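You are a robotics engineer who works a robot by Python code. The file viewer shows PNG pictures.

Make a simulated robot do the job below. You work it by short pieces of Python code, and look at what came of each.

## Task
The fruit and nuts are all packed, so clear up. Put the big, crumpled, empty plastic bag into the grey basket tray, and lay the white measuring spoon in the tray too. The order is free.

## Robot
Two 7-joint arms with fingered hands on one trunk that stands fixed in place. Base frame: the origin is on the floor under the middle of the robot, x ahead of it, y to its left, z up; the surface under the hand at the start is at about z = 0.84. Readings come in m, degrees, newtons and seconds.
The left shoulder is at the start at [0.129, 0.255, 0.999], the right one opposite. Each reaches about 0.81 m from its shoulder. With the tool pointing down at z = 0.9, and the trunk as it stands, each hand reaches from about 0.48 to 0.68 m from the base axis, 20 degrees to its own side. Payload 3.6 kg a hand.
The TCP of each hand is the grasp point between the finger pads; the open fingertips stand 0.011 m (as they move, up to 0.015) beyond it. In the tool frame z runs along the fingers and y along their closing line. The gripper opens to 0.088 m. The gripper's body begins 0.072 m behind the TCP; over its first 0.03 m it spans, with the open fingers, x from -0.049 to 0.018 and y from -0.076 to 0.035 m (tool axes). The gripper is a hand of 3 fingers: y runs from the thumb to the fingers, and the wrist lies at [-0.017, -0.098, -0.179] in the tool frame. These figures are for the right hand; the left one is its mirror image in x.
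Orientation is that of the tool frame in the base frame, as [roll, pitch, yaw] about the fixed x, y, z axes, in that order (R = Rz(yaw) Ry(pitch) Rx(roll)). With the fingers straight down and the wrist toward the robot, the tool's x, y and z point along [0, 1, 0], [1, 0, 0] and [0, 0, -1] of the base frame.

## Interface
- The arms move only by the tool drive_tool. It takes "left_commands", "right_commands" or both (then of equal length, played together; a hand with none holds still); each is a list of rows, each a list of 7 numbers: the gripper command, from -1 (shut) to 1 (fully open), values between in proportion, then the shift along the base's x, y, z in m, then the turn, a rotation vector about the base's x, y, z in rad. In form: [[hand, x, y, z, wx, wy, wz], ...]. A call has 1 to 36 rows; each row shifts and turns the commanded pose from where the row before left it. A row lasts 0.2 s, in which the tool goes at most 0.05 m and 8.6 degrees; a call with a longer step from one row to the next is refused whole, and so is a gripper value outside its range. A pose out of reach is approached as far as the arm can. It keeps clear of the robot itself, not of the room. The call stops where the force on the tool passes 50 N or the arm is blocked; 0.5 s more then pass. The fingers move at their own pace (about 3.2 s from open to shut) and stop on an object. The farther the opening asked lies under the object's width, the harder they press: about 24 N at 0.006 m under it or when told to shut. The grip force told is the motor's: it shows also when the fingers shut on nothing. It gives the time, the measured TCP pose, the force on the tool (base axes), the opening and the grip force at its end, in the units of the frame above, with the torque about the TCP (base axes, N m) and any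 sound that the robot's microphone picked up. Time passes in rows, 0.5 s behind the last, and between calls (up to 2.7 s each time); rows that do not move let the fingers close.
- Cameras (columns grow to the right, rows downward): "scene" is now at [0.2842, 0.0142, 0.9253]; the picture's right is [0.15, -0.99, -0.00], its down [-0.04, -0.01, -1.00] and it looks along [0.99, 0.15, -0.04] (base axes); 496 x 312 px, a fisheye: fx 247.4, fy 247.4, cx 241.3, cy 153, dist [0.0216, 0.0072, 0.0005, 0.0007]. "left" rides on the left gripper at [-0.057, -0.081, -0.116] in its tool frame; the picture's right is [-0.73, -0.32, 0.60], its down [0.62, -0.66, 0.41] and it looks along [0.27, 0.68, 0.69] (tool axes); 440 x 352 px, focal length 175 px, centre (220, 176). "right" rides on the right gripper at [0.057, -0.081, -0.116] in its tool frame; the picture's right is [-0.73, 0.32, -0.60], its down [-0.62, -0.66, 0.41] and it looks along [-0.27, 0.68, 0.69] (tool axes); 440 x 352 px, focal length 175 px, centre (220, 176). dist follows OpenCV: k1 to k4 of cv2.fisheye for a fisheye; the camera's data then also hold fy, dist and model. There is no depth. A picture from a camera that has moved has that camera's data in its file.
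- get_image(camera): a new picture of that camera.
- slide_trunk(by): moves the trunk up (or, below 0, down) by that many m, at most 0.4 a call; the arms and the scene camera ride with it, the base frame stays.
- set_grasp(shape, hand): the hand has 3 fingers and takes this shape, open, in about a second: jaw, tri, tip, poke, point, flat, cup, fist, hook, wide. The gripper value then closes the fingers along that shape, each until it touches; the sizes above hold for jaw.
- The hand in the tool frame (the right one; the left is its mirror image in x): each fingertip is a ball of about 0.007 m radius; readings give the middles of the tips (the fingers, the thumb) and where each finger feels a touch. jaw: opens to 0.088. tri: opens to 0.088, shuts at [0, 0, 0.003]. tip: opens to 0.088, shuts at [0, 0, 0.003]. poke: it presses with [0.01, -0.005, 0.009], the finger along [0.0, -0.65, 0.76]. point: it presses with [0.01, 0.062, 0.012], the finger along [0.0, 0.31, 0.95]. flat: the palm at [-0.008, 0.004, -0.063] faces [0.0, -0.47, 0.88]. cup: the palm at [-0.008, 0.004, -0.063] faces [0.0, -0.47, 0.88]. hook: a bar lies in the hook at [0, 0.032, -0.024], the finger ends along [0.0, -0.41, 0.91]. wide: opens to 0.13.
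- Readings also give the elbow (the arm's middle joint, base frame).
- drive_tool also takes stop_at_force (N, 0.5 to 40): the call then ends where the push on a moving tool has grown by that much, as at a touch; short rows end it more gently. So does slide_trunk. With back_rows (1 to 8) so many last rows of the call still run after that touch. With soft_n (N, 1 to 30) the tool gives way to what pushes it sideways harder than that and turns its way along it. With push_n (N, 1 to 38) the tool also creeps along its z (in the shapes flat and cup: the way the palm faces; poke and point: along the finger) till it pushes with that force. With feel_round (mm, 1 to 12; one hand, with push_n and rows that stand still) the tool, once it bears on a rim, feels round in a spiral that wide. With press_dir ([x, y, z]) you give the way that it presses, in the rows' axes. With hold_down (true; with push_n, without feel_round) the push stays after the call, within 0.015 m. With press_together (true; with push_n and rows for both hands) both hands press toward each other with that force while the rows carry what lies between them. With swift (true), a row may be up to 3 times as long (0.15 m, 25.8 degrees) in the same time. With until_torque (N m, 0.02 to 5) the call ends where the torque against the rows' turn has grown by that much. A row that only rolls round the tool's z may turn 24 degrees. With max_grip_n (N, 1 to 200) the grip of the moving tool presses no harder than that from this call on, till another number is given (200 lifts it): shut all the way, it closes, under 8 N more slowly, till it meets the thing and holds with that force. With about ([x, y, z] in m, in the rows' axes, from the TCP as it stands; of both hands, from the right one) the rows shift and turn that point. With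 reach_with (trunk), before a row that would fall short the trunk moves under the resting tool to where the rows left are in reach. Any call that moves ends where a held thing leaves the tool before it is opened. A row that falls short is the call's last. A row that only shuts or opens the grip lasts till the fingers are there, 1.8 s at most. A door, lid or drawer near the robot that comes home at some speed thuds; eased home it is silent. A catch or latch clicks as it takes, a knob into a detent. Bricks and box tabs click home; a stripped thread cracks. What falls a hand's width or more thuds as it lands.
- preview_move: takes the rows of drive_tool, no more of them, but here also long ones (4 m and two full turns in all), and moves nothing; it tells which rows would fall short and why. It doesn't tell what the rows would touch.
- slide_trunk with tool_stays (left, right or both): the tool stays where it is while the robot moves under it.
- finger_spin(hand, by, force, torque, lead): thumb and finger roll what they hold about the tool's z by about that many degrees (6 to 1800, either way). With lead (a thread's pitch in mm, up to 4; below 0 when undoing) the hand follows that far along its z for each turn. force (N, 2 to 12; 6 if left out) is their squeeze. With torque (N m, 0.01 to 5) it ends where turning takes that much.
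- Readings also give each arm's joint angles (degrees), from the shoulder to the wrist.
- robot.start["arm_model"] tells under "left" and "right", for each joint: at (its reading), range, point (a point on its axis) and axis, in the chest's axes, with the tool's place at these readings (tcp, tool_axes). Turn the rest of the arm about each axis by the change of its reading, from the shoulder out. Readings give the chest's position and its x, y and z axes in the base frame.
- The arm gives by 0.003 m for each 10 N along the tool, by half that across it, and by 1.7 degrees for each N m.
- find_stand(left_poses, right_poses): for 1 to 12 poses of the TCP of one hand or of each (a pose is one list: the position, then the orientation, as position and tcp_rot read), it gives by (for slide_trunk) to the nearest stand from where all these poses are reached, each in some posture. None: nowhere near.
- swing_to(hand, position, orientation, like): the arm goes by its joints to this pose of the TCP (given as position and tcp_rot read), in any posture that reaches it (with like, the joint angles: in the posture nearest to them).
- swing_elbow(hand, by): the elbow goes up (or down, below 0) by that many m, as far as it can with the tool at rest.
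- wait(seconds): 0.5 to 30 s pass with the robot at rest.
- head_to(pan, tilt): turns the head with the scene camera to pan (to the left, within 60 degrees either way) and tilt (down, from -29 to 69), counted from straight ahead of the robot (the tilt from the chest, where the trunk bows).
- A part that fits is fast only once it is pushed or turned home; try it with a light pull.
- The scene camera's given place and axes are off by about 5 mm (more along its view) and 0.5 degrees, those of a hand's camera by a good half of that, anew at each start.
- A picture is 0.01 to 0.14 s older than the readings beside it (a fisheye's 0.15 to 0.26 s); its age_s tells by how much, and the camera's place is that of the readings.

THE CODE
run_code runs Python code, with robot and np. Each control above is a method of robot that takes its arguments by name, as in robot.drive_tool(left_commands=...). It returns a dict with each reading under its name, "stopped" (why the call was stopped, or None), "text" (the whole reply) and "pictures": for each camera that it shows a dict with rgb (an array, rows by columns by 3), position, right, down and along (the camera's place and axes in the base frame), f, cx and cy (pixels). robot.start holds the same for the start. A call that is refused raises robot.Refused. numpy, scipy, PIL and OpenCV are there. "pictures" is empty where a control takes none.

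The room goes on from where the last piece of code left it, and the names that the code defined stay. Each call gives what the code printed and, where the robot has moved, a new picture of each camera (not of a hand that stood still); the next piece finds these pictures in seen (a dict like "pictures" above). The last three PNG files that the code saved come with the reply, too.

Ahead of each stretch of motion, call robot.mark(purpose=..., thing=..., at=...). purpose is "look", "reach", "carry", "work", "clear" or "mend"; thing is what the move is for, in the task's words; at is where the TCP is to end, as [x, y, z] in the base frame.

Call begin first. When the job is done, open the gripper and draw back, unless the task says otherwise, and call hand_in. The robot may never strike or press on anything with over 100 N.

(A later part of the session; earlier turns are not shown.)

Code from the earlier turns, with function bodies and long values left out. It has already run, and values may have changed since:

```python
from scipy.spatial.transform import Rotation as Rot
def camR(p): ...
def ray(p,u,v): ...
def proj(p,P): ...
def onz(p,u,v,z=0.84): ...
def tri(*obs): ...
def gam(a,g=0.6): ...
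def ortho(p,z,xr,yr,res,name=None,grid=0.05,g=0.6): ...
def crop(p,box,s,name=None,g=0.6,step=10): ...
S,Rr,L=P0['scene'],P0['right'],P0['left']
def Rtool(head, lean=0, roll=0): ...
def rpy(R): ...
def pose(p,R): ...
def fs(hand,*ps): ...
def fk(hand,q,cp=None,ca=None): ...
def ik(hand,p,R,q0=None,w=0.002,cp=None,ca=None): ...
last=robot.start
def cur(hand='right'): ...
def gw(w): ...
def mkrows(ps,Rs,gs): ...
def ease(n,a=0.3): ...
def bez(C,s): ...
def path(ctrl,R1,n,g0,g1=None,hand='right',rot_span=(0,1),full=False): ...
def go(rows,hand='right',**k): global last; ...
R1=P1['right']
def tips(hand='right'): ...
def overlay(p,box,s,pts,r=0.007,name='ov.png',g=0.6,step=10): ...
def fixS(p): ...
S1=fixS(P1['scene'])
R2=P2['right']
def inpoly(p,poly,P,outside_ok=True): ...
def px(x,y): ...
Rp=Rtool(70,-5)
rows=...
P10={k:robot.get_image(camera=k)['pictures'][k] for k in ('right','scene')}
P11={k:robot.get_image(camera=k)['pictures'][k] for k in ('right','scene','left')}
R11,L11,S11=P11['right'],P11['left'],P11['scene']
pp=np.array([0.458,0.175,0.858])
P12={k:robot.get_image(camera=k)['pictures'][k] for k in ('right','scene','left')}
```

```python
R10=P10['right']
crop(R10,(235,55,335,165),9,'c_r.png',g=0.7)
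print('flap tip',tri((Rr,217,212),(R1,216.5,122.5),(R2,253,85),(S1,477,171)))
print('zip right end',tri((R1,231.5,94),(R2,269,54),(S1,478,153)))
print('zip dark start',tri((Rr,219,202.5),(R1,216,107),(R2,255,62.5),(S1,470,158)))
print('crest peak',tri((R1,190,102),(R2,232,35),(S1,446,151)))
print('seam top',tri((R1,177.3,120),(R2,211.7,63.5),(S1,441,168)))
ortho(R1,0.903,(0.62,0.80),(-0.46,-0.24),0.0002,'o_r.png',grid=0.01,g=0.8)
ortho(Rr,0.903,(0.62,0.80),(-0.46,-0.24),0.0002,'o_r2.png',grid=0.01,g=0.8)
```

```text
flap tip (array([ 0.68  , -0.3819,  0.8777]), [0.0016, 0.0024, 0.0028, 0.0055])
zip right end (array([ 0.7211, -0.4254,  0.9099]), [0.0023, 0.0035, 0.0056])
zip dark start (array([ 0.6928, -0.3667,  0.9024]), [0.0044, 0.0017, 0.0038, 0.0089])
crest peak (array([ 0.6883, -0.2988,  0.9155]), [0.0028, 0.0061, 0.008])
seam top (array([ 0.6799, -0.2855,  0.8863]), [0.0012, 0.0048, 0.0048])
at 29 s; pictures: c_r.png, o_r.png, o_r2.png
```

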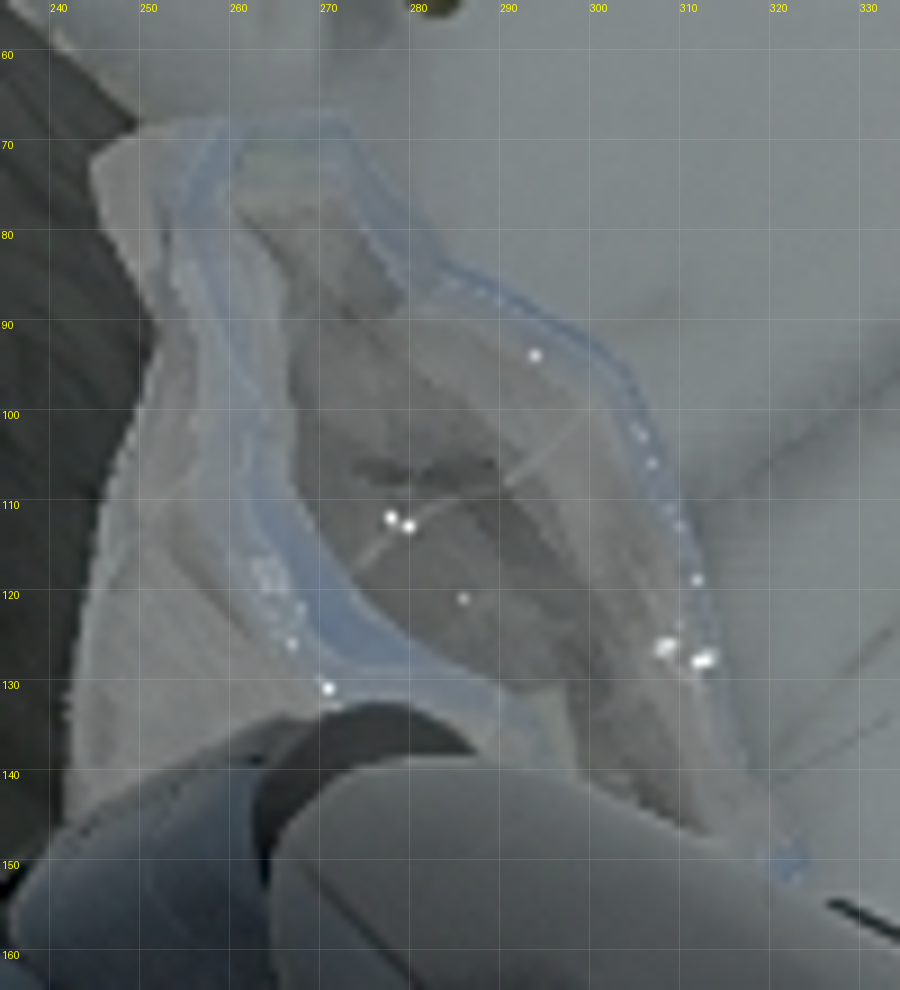

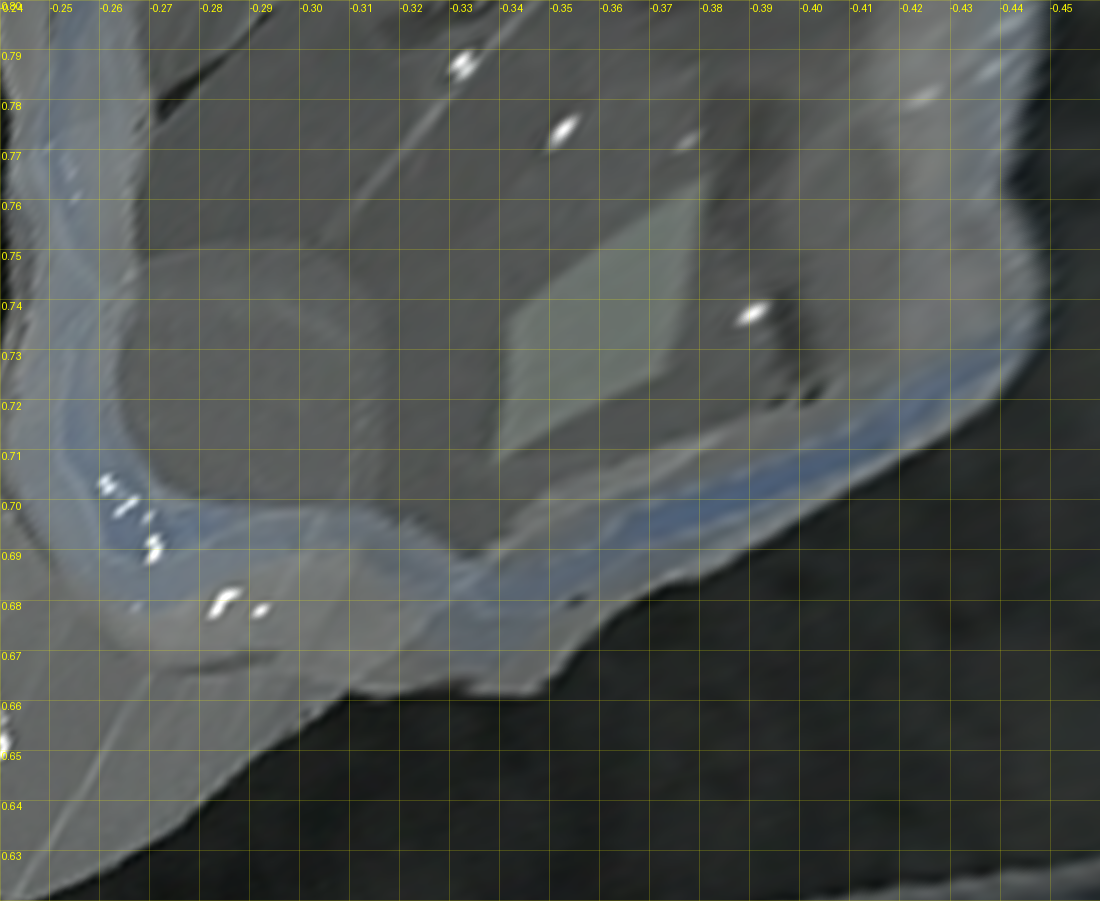

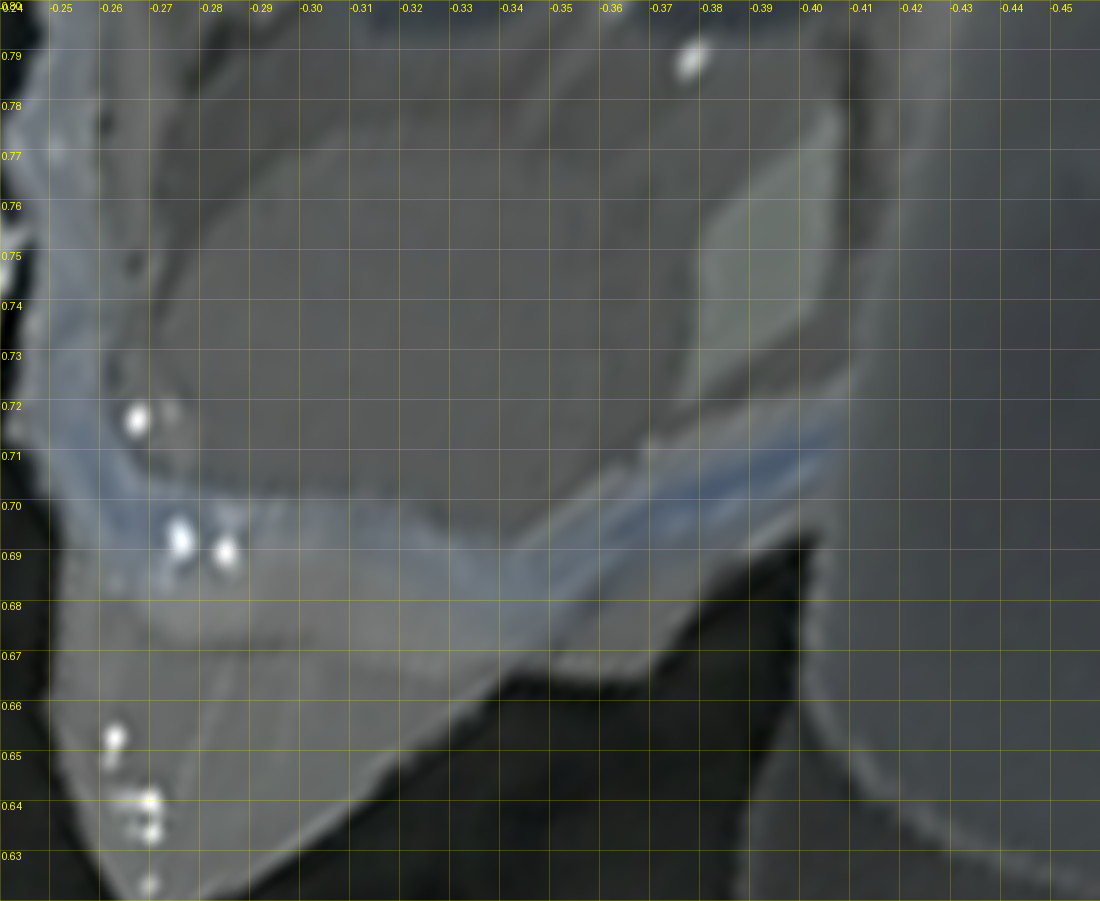

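```python
bg=np.array([0.699,-0.372,0.886]);Rb=Rtool(24,5)
p0,_=cur()
rows,ps,Rs=path([p0+[0,0,0.12],p0+[0.01,0,0.19],[0.62,-0.25,1.02],[bg[0]-0.008,bg[1]-0.004,1.02],[bg[0]-0.005,bg[1]-0.002,0.955]],Rb,22,gw(0.05),gw(0.062),rot_span=(0.1,0.92),full=True)
print(ps.round(3))
def longrow(pa,Ra,pb,Rb_,g=-1): return [g]+[float(x) for x in np.array(pb)-np.array(pa)]+[float(x) for x in Rot.from_matrix(Rb_@Ra.T).as_rotvec()]
Rq=Rtool(20,5);q=np.array([0.507,0.197,0.889])
ex=[longrow(ps[-1],Rb,bg,Rb),longrow(bg,Rb,bg+[0,0,0.12],Rb),longrow(bg+[0,0,0.12],Rb,q+[0,0,0.12],Rq),longrow(q+[0,0,0.12],Rq,q,Rq)]
print(robot.preview_move(right_commands=rows+ex)['text'])
```

```text
rows 22 max step 0.046 max turn 3.7
[[ 0.458  0.177  0.858]
 [ 0.458  0.177  0.862]
 [ 0.458  0.177  0.872]
 [ 0.458  0.176  0.89 ]
 [ 0.46   0.173  0.914]
 [ 0.465  0.162  0.942]
 [ 0.476  0.136  0.969]
 [ 0.491  0.099  0.988]
 [ 0.508  0.058  1.   ]
 [ 0.525  0.015  1.008]
 [ 0.542 -0.027  1.013]
 [ 0.559 -0.07   1.016]
 [ 0.576 -0.112  1.017]
 [ 0.594 -0.155  1.017]
 [ 0.612 -0.197  1.015]
 [ 0.63  -0.239  1.012]
 [ 0.648 -0.281  1.007]
 [ 0.663 -0.315  1.   ]
 [ 0.676 -0.342  0.992]
 [ 0.686 -0.362  0.981]
 [ 0.692 -0.372  0.968]
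 [ 0.694 -0.374  0.958]
 [ 0.694 -0.374  0.955]]
every row is in reach
right fingertips at the last pose, as now bent (base frame): [[0.523, 0.213, 0.887], [0.53, 0.194, 0.887], [0.484, 0.188, 0.883]]
at 29 s; pictures: scene
```

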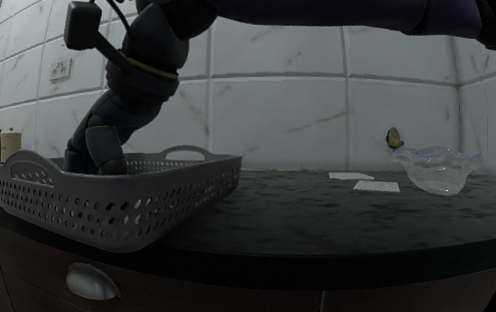

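```python
robot.mark(purpose='clear',thing='white measuring spoon',at=[float(x) for x in p0])
go([[gw(0.05),0,0,0,0,0,0]])
if not last.get('right_touch'):
    robot.mark(purpose='reach',thing='big, crumpled, empty plastic bag',at=bg.tolist())
    go(rows)
P13={k:robot.get_image(camera=k)['pictures'][k] for k in ('right','scene','left')}
crop(P13['right'],(100,80,340,320),4,'c_r.png',step=20)
crop(P13['scene'],(376,80,496,210),8,'c_s.png',step=10,g=0.8)
ortho(P13['left'],0.85,(0.35,0.85),(0,0.45),0.0005,'o_l.png',grid=0.05)
```

```text
stopped: None
t: 30.1
right_position: [0.4576, 0.1769, 0.8585]
right_tcp_rot: [-175.0, -0.2, 160.3]
right_ft_force: [-0.7, 0.0, 0.4]
right_mean force: [0.05, -0.2, 0.06]
right_wrist_torque: [0.04, 0.01, 0.01]
right_width: 0.0515
right_grip_force: 0.1
right_shape: jaw
right_fingertips: [[0.0102, 0.0323, 0.0029], [-0.0101, 0.0317, 0.0031], [0.0007, -0.034, 0.0031]]
right_joint angles: [118.5, -5.3, -93.2, 88.7, 87.6, -56.8, 27.8]
right_elbow: [0.4322, -0.196, 1.0635]
right joints allow a turn about the tool's z of: [70.0, -70.0]
trunk travel left (down, up): [-0.147, 0.61]
chest position: [0.1143, 0.0009, 1.0042]
chest axes: [[0.9573, -0.0003, -0.2891], [0.0, 1.0, -0.0011], [0.2891, 0.0011, 0.9573]]
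head pan, tilt: [8.7, 2.0]
stopped: None
t: 35.4
right_position: [0.6935, -0.3751, 0.9543]
right_tcp_rot: [175.1, 0.1, 114.1]
right_ft_force: [0.7, -0.4, 0.2]
right_wrist_torque: [-0.02, -0.01, -0.01]
right_width: 0.0626
right_grip_force: 0.1
right_shape: jaw
right_fingertips: [[0.0104, 0.0381, 0.0027], [-0.0103, 0.0375, 0.0031], [-0.0012, -0.0387, 0.003]]
right_joint angles: [118.5, 55.9, -84.3, 74.1, 96.0, -64.8, -5.8]
right_elbow: [0.3226, -0.4971, 1.0433]
right joints allow a turn about the tool's z of: [140.0, -50.0]
trunk travel left (down, up): [-0.147, 0.61]
chest position: [0.1148, -0.0004, 1.0042]
chest axes: [[0.9575, 0.0001, -0.2885], [0.0, 1.0, 0.0003], [0.2885, -0.0003, 0.9575]]
head pan, tilt: [8.7, 2.0]
at 35 s; pictures: scene, right, c_r.png, c_s.png, o_l.png
```

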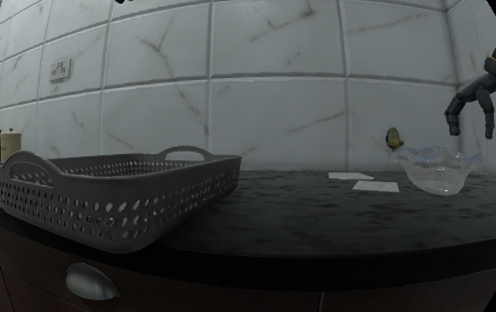

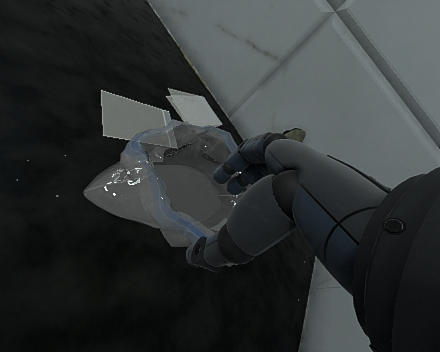

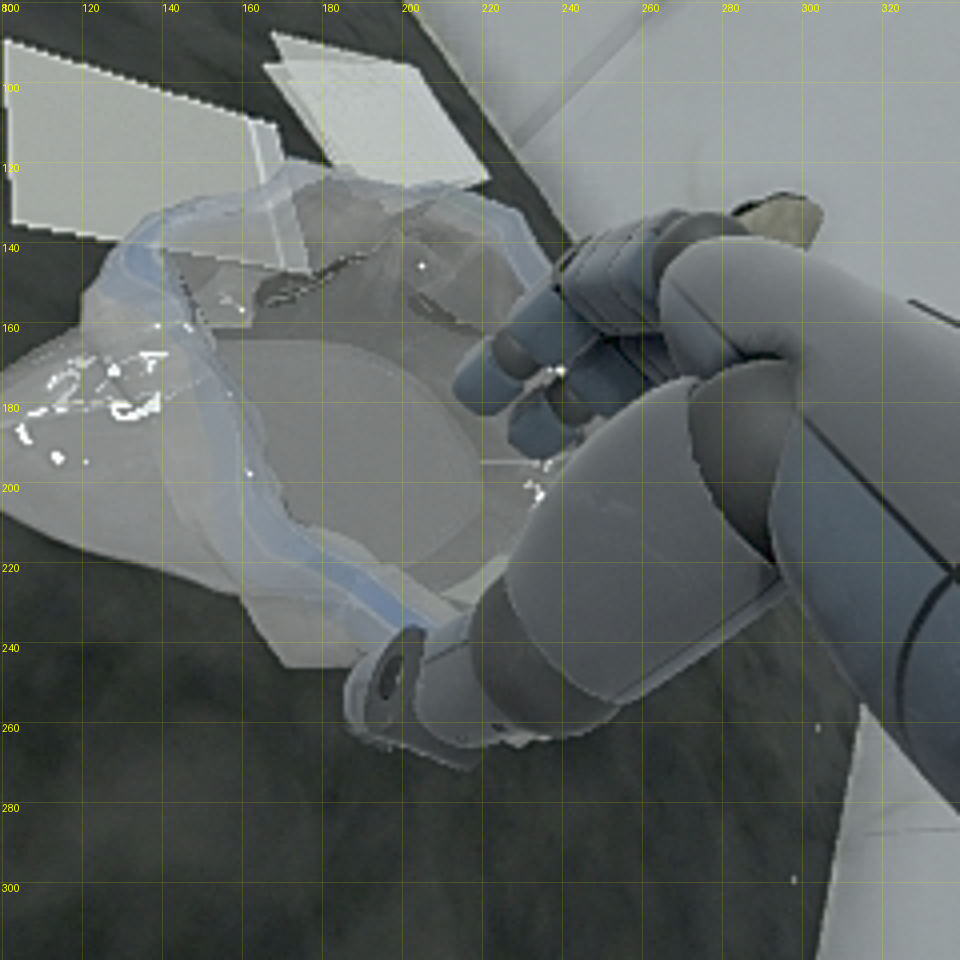

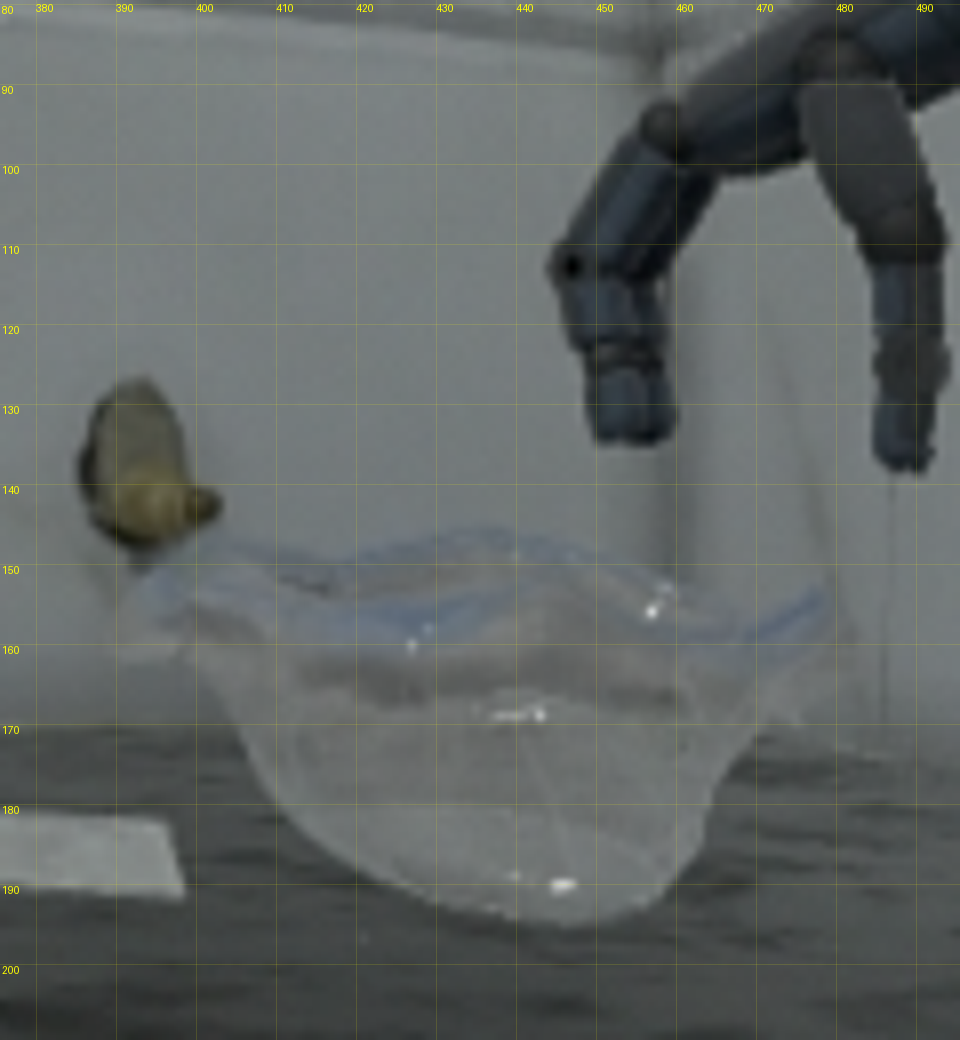

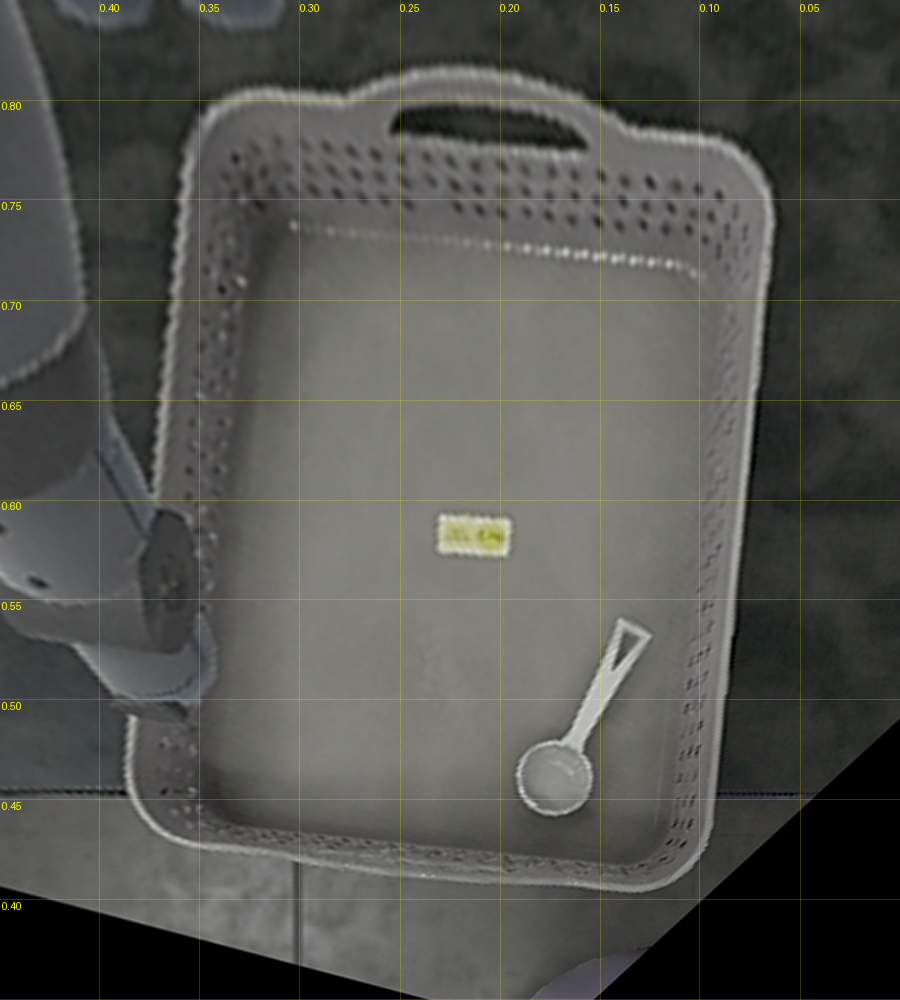

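```python
R13=P13['right']
print('flap tip',tri((Rr,217,212),(R1,216.5,122.5),(R2,253,85),(R13,171,246.5)))
print('tip',tri((Rr,181,204.5),(R1,174.5,153),(R2,206,116),(R13,83,193)))
ortho(R13,0.903,(0.62,0.80),(-0.46,-0.24),0.0002,'o_r.png',grid=0.01,g=0.8)
ortho(R13,0.843,(0.62,0.92),(-0.50,-0.2),0.0003,'o_r2.png',grid=0.02,g=0.8)
crop(R13,(120,150,250,280),8,'c_r.png',g=0.8)
```

```text
flap tip (array([ 0.6826, -0.3825,  0.8751]), [0.001, 0.0014, 0.0, 0.0006])
tip (array([ 0.6469, -0.2817,  0.846 ]), [0.0016, 0.002, 0.0017, 0.0014])
at 35 s; pictures: o_r.png, o_r2.png, c_r.png
```

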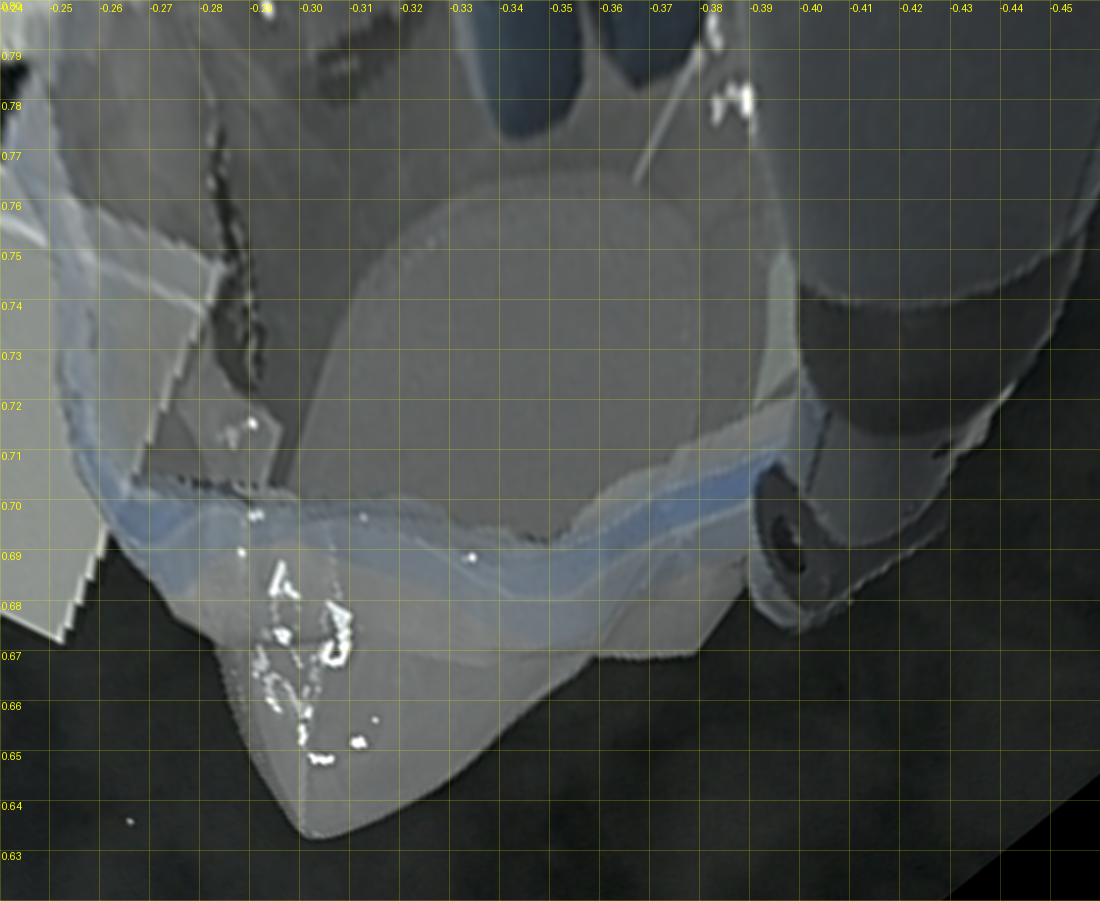

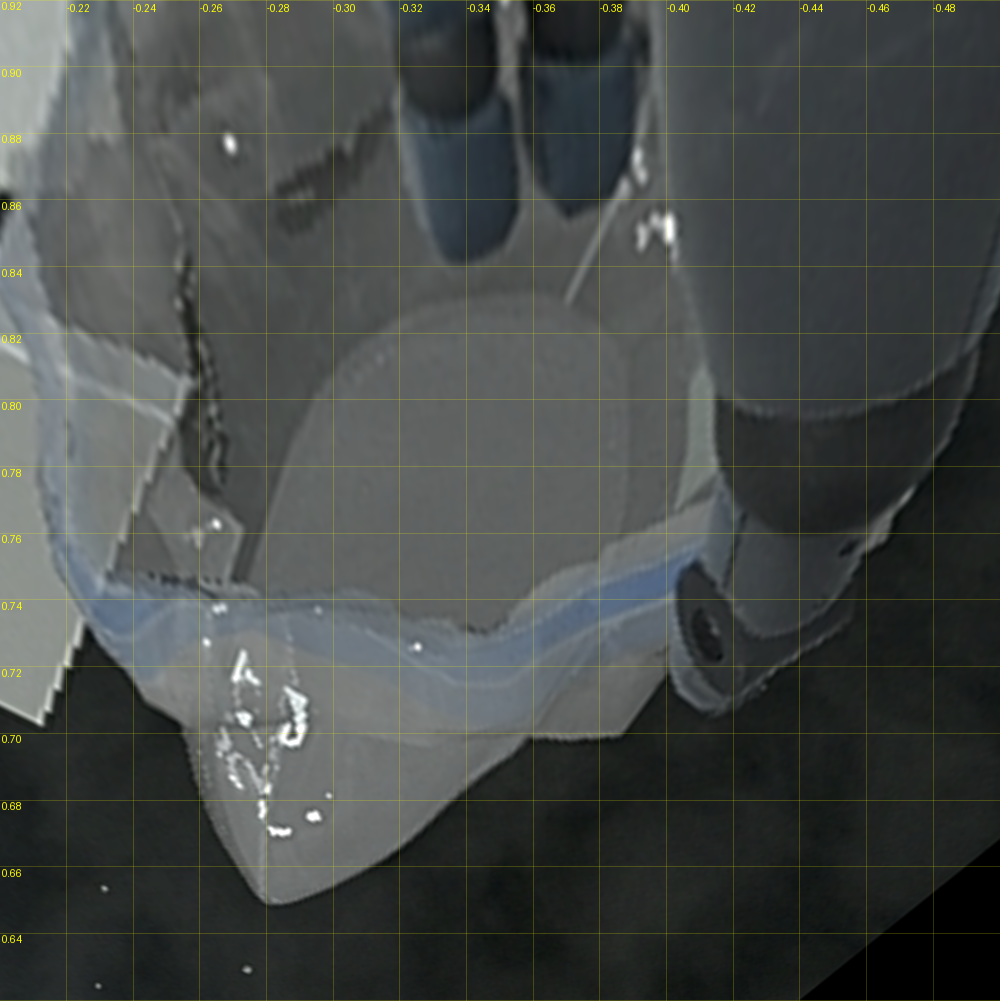

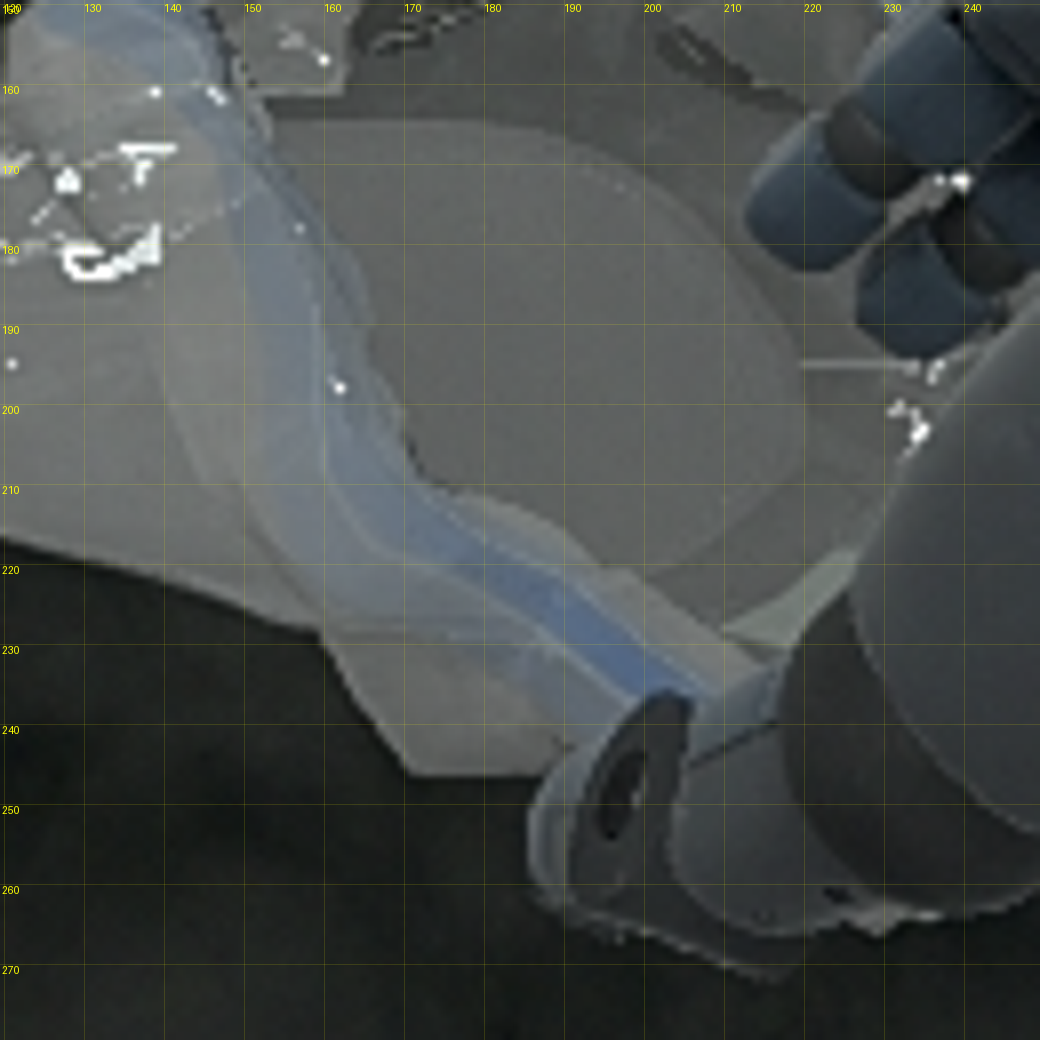

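```python
bg=np.array([0.700,-0.375,0.884])
robot.mark(purpose='reach',thing='big, crumpled, empty plastic bag',at=bg.tolist())
go(path([bg],Rb,6,gw(0.062),gw(0.052))+[[gw(0.012),0,0,0,0,0,0]],max_grip_n=8)
P14={k:robot.get_image(camera=k)['pictures'][k] for k in ('right','scene')}
crop(P14['right'],(60,60,340,320),4,'c_r.png',step=20)
crop(P14['scene'],(376,110,496,210),8,'c_s.png',step=10,g=0.8)
```

```text
rows 6 max step 0.0167 max turn 0.0
stopped: None
t: 38.5
right_position: [0.6996, -0.3747, 0.8851]
right_tcp_rot: [175.1, 0.1, 114.1]
right_ft_force: [0.3, 0.3, -0.4]
right_wrist_torque: [0.01, 0.01, -0.01]
right_width: 0.0113
right_grip_force: 5.0
right_shape: jaw
right_fingertips: [[0.0101, 0.0084, 0.0011], [-0.0098, 0.0078, 0.0024], [0.0005, -0.0072, -0.0004]]
right_joint angles: [111.4, 57.4, -86.8, 76.6, 94.5, -55.7, -5.8]
right_elbow: [0.3194, -0.5026, 1.0207]
right joints allow a turn about the tool's z of: [140.0, -50.0]
trunk travel left (down, up): [-0.147, 0.61]
chest position: [0.1141, 0.0007, 1.005]
chest axes: [[0.9577, 0.0001, -0.2876], [0.0, 1.0, 0.0004], [0.2876, -0.0004, 0.9577]]
head pan, tilt: [8.7, 2.0]
at 39 s; pictures: scene, right, c_r.png, c_s.png
```

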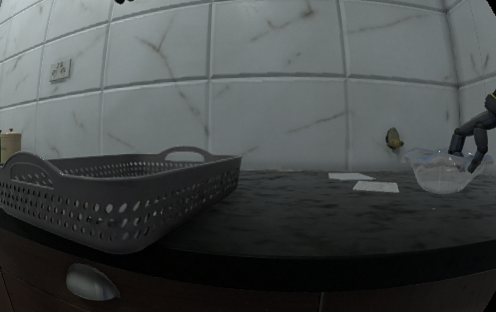

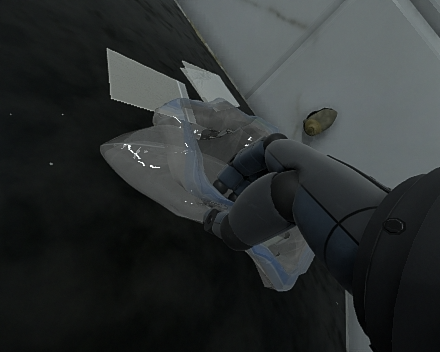

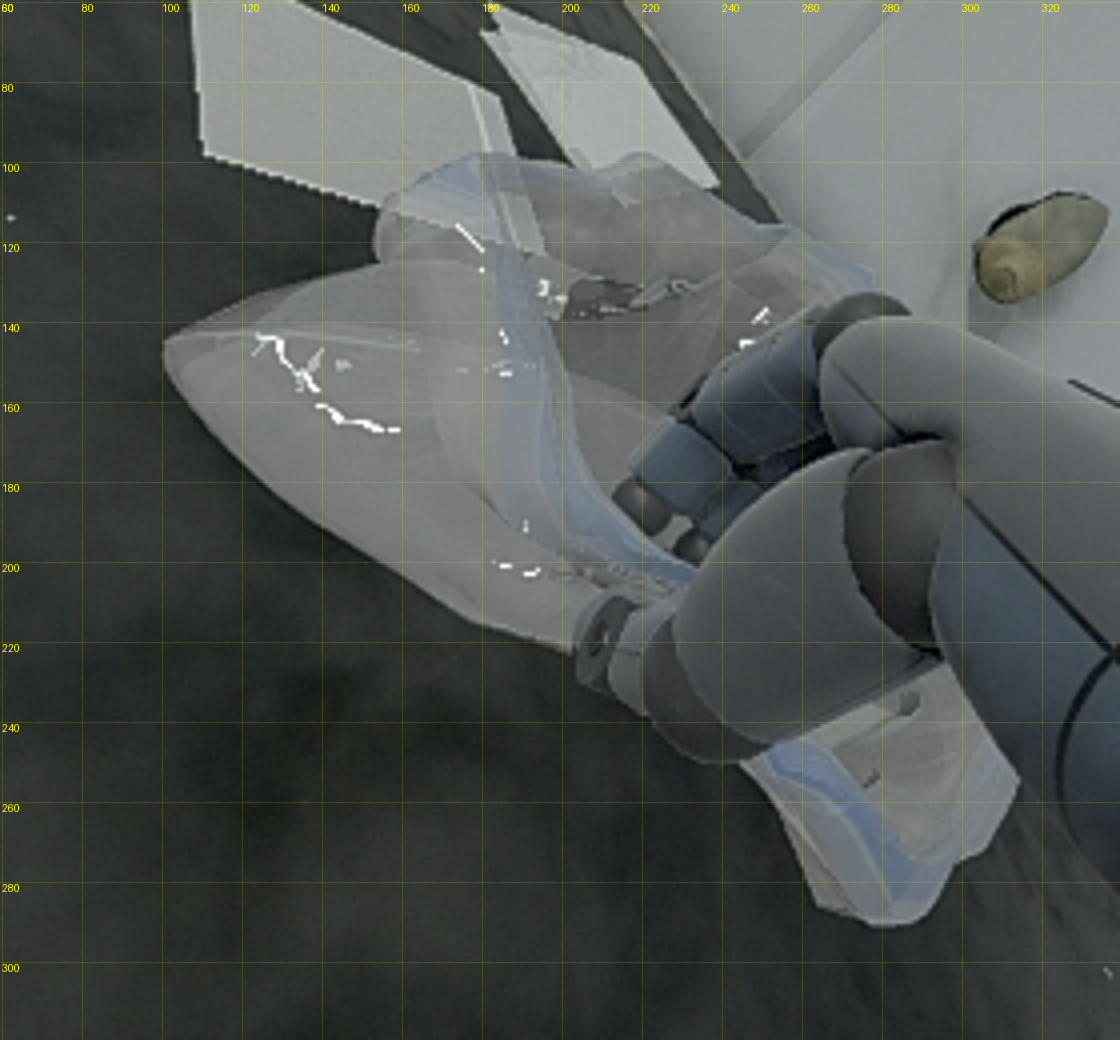

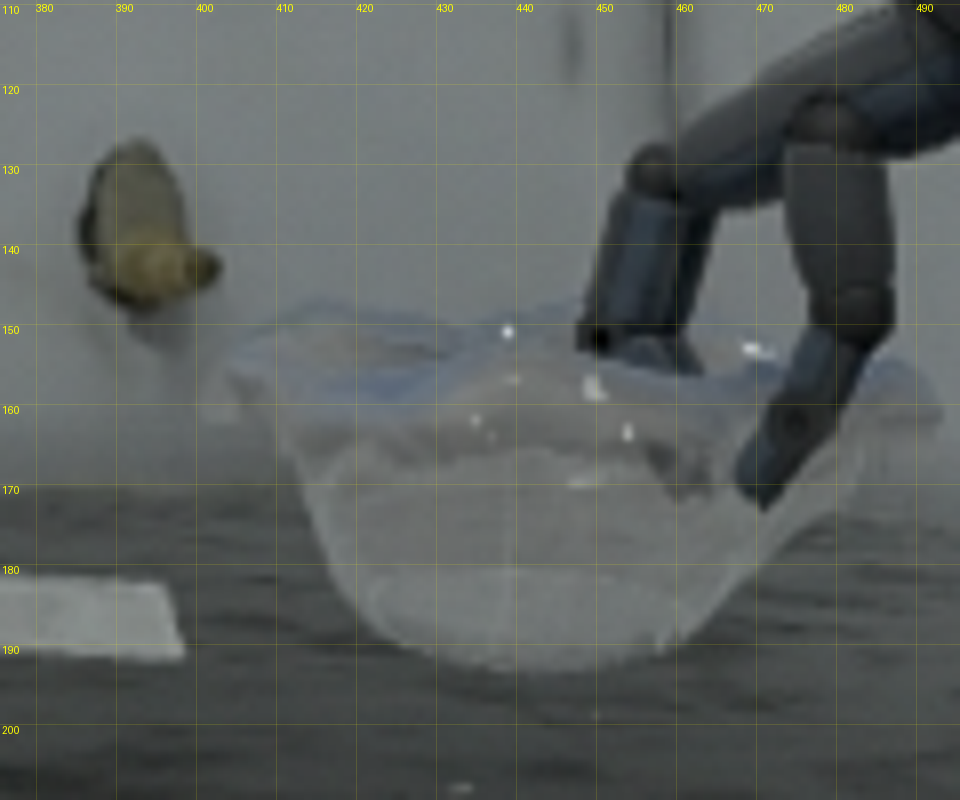

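```python
robot.mark(purpose='reach',thing='big, crumpled, empty plastic bag',at=bg.tolist())
go([[-1,0,0,0,0,0,0]]*2,max_grip_n=12)
P15={k:robot.get_image(camera=k)['pictures'][k] for k in ('right','scene','left')}
crop(P15['right'],(60,60,340,320),4,'c_r.png',step=20)
crop(P15['scene'],(376,110,496,210),8,'c_s.png',step=10,g=0.8)
```

```text
stopped: None
t: 39.5
right_position: [0.6996, -0.3747, 0.8851]
right_tcp_rot: [175.1, 0.1, 114.1]
right_ft_force: [0.0, -0.6, 0.5]
right_mean force: [0.1, -0.15, -0.15]
right_wrist_torque: [0.0, -0.01, 0.01]
right_width: 0.0028
right_grip_force: 12.0
right_shape: jaw
right_fingertips: [[0.0102, 0.0049, 0.0024], [-0.01, 0.0048, 0.0024], [0.0008, -0.0077, 0.0015]]
right_joint angles: [111.4, 57.3, -86.8, 76.6, 94.5, -55.7, -5.8]
right_elbow: [0.3194, -0.5026, 1.0207]
right joints allow a turn about the tool's z of: [140.0, -50.0]
trunk travel left (down, up): [-0.147, 0.61]
chest position: [0.114, 0.0007, 1.005]
chest axes: [[0.9577, 0.0001, -0.2876], [0.0, 1.0, 0.0004], [0.2876, -0.0003, 0.9577]]
head pan, tilt: [8.7, 2.0]
at 40 s; pictures: scene, right, c_r.png, c_s.png
```

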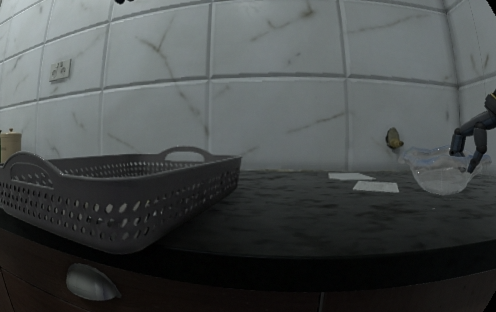

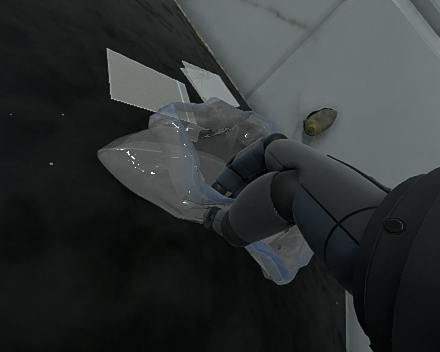

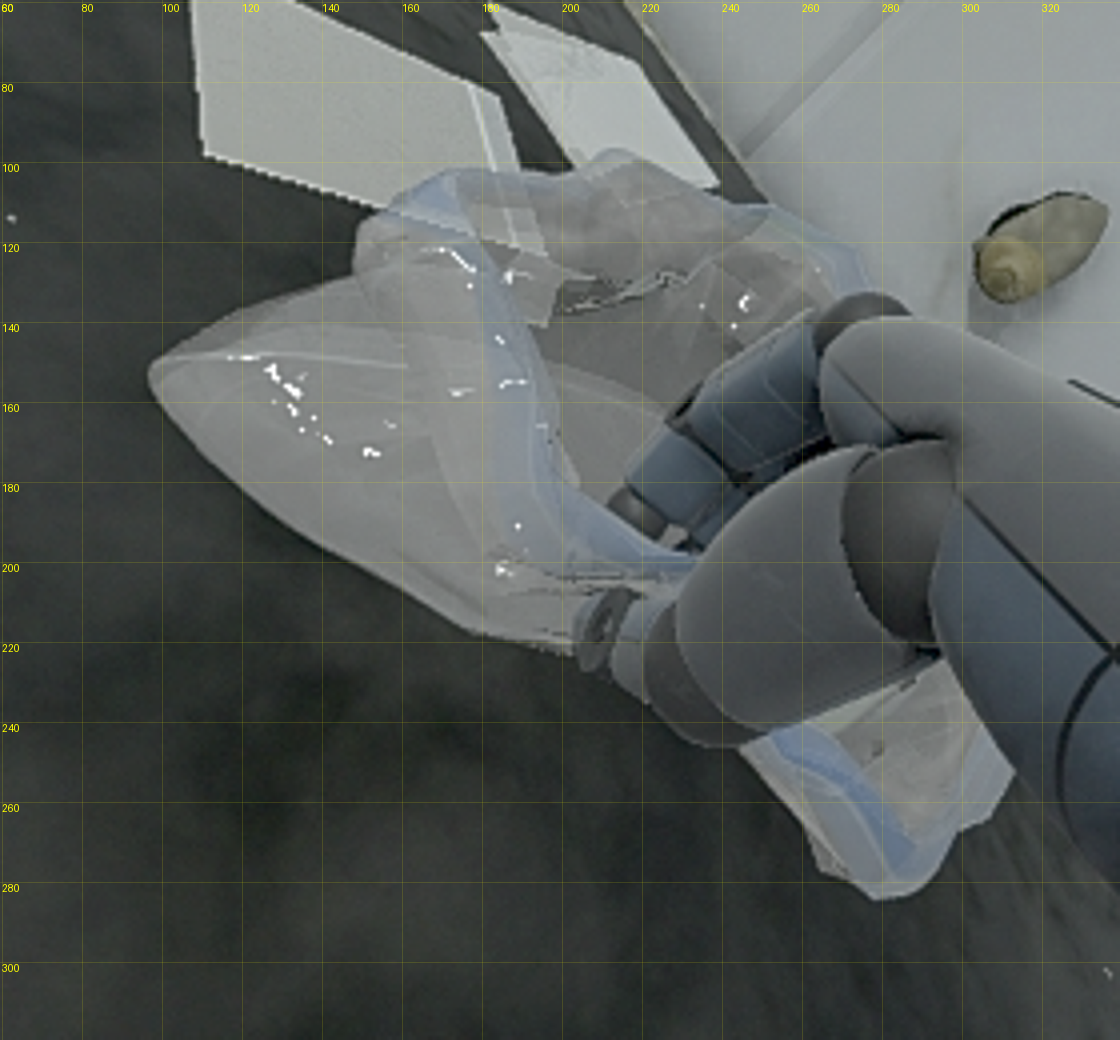

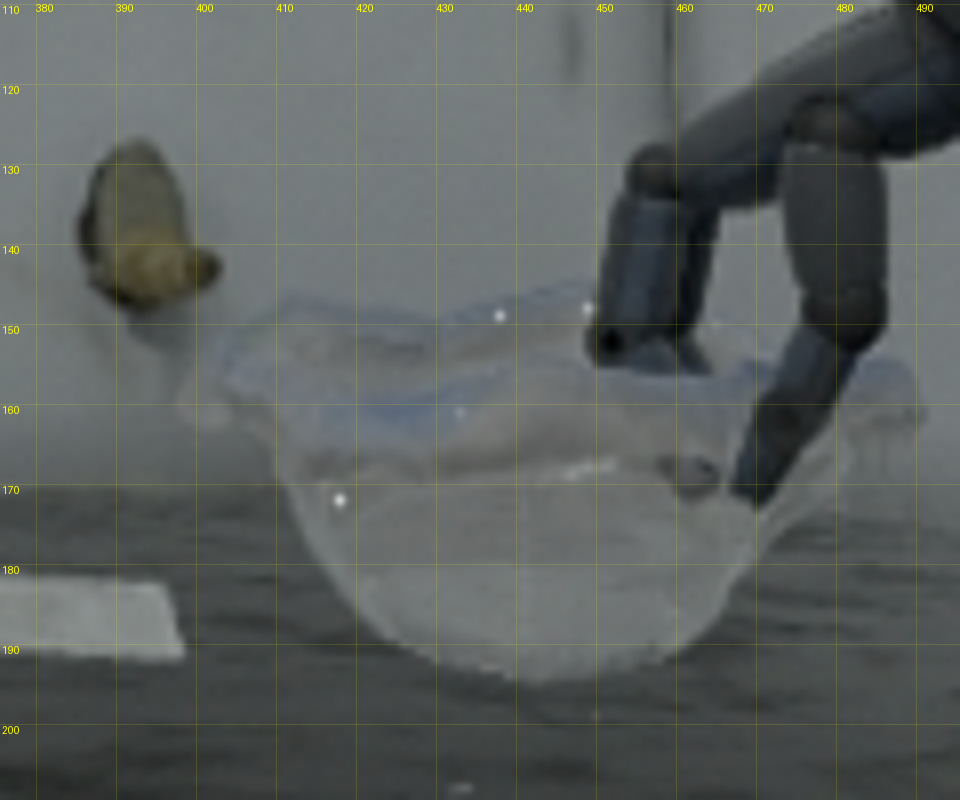

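```python
robot.mark(purpose='carry',thing='big, crumpled, empty plastic bag',at=[0.507,0.21,0.89])
p0,_=cur()
go(path([p0+[0,0,0.08],p0+[-0.025,0.02,0.125]],Rb,9,-1))
P16={k:robot.get_image(camera=k)['pictures'][k] for k in ('right','scene','left')}
crop(P16['right'],(60,60,340,340),4,'c_r.png',step=20)
crop(P16['scene'],(356,40,496,210),6,'c_s.png',step=10,g=0.9)
```

```text
rows 9 max step 0.0207 max turn 0.0
stopped: None
t: 41.7
right_position: [0.6756, -0.3538, 1.0096]
right_tcp_rot: [174.9, -0.3, 113.6]
right_ft_force: [-0.2, -0.3, -0.1]
right_wrist_torque: [0.03, -0.02, 0.0]
right_width: 0.0004
right_grip_force: 11.5
right_shape: jaw
right_fingertips: [[0.0099, 0.0044, 0.0026], [-0.0098, 0.0043, 0.0029], [-0.0004, -0.0069, 0.0006]]
right_joint angles: [125.0, 55.0, -83.7, 76.7, 96.1, -70.9, -0.1]
right_elbow: [0.3227, -0.4943, 1.068]
right joints allow a turn about the tool's z of: [140.0, -50.0]
trunk travel left (down, up): [-0.147, 0.61]
chest position: [0.1136, -0.0009, 1.0037]
chest axes: [[0.9572, 0.0001, -0.2893], [0.0, 1.0, 0.0003], [0.2893, -0.0003, 0.9572]]
head pan, tilt: [8.7, 2.0]
at 42 s; pictures: scene, right, c_r.png, c_s.png
```

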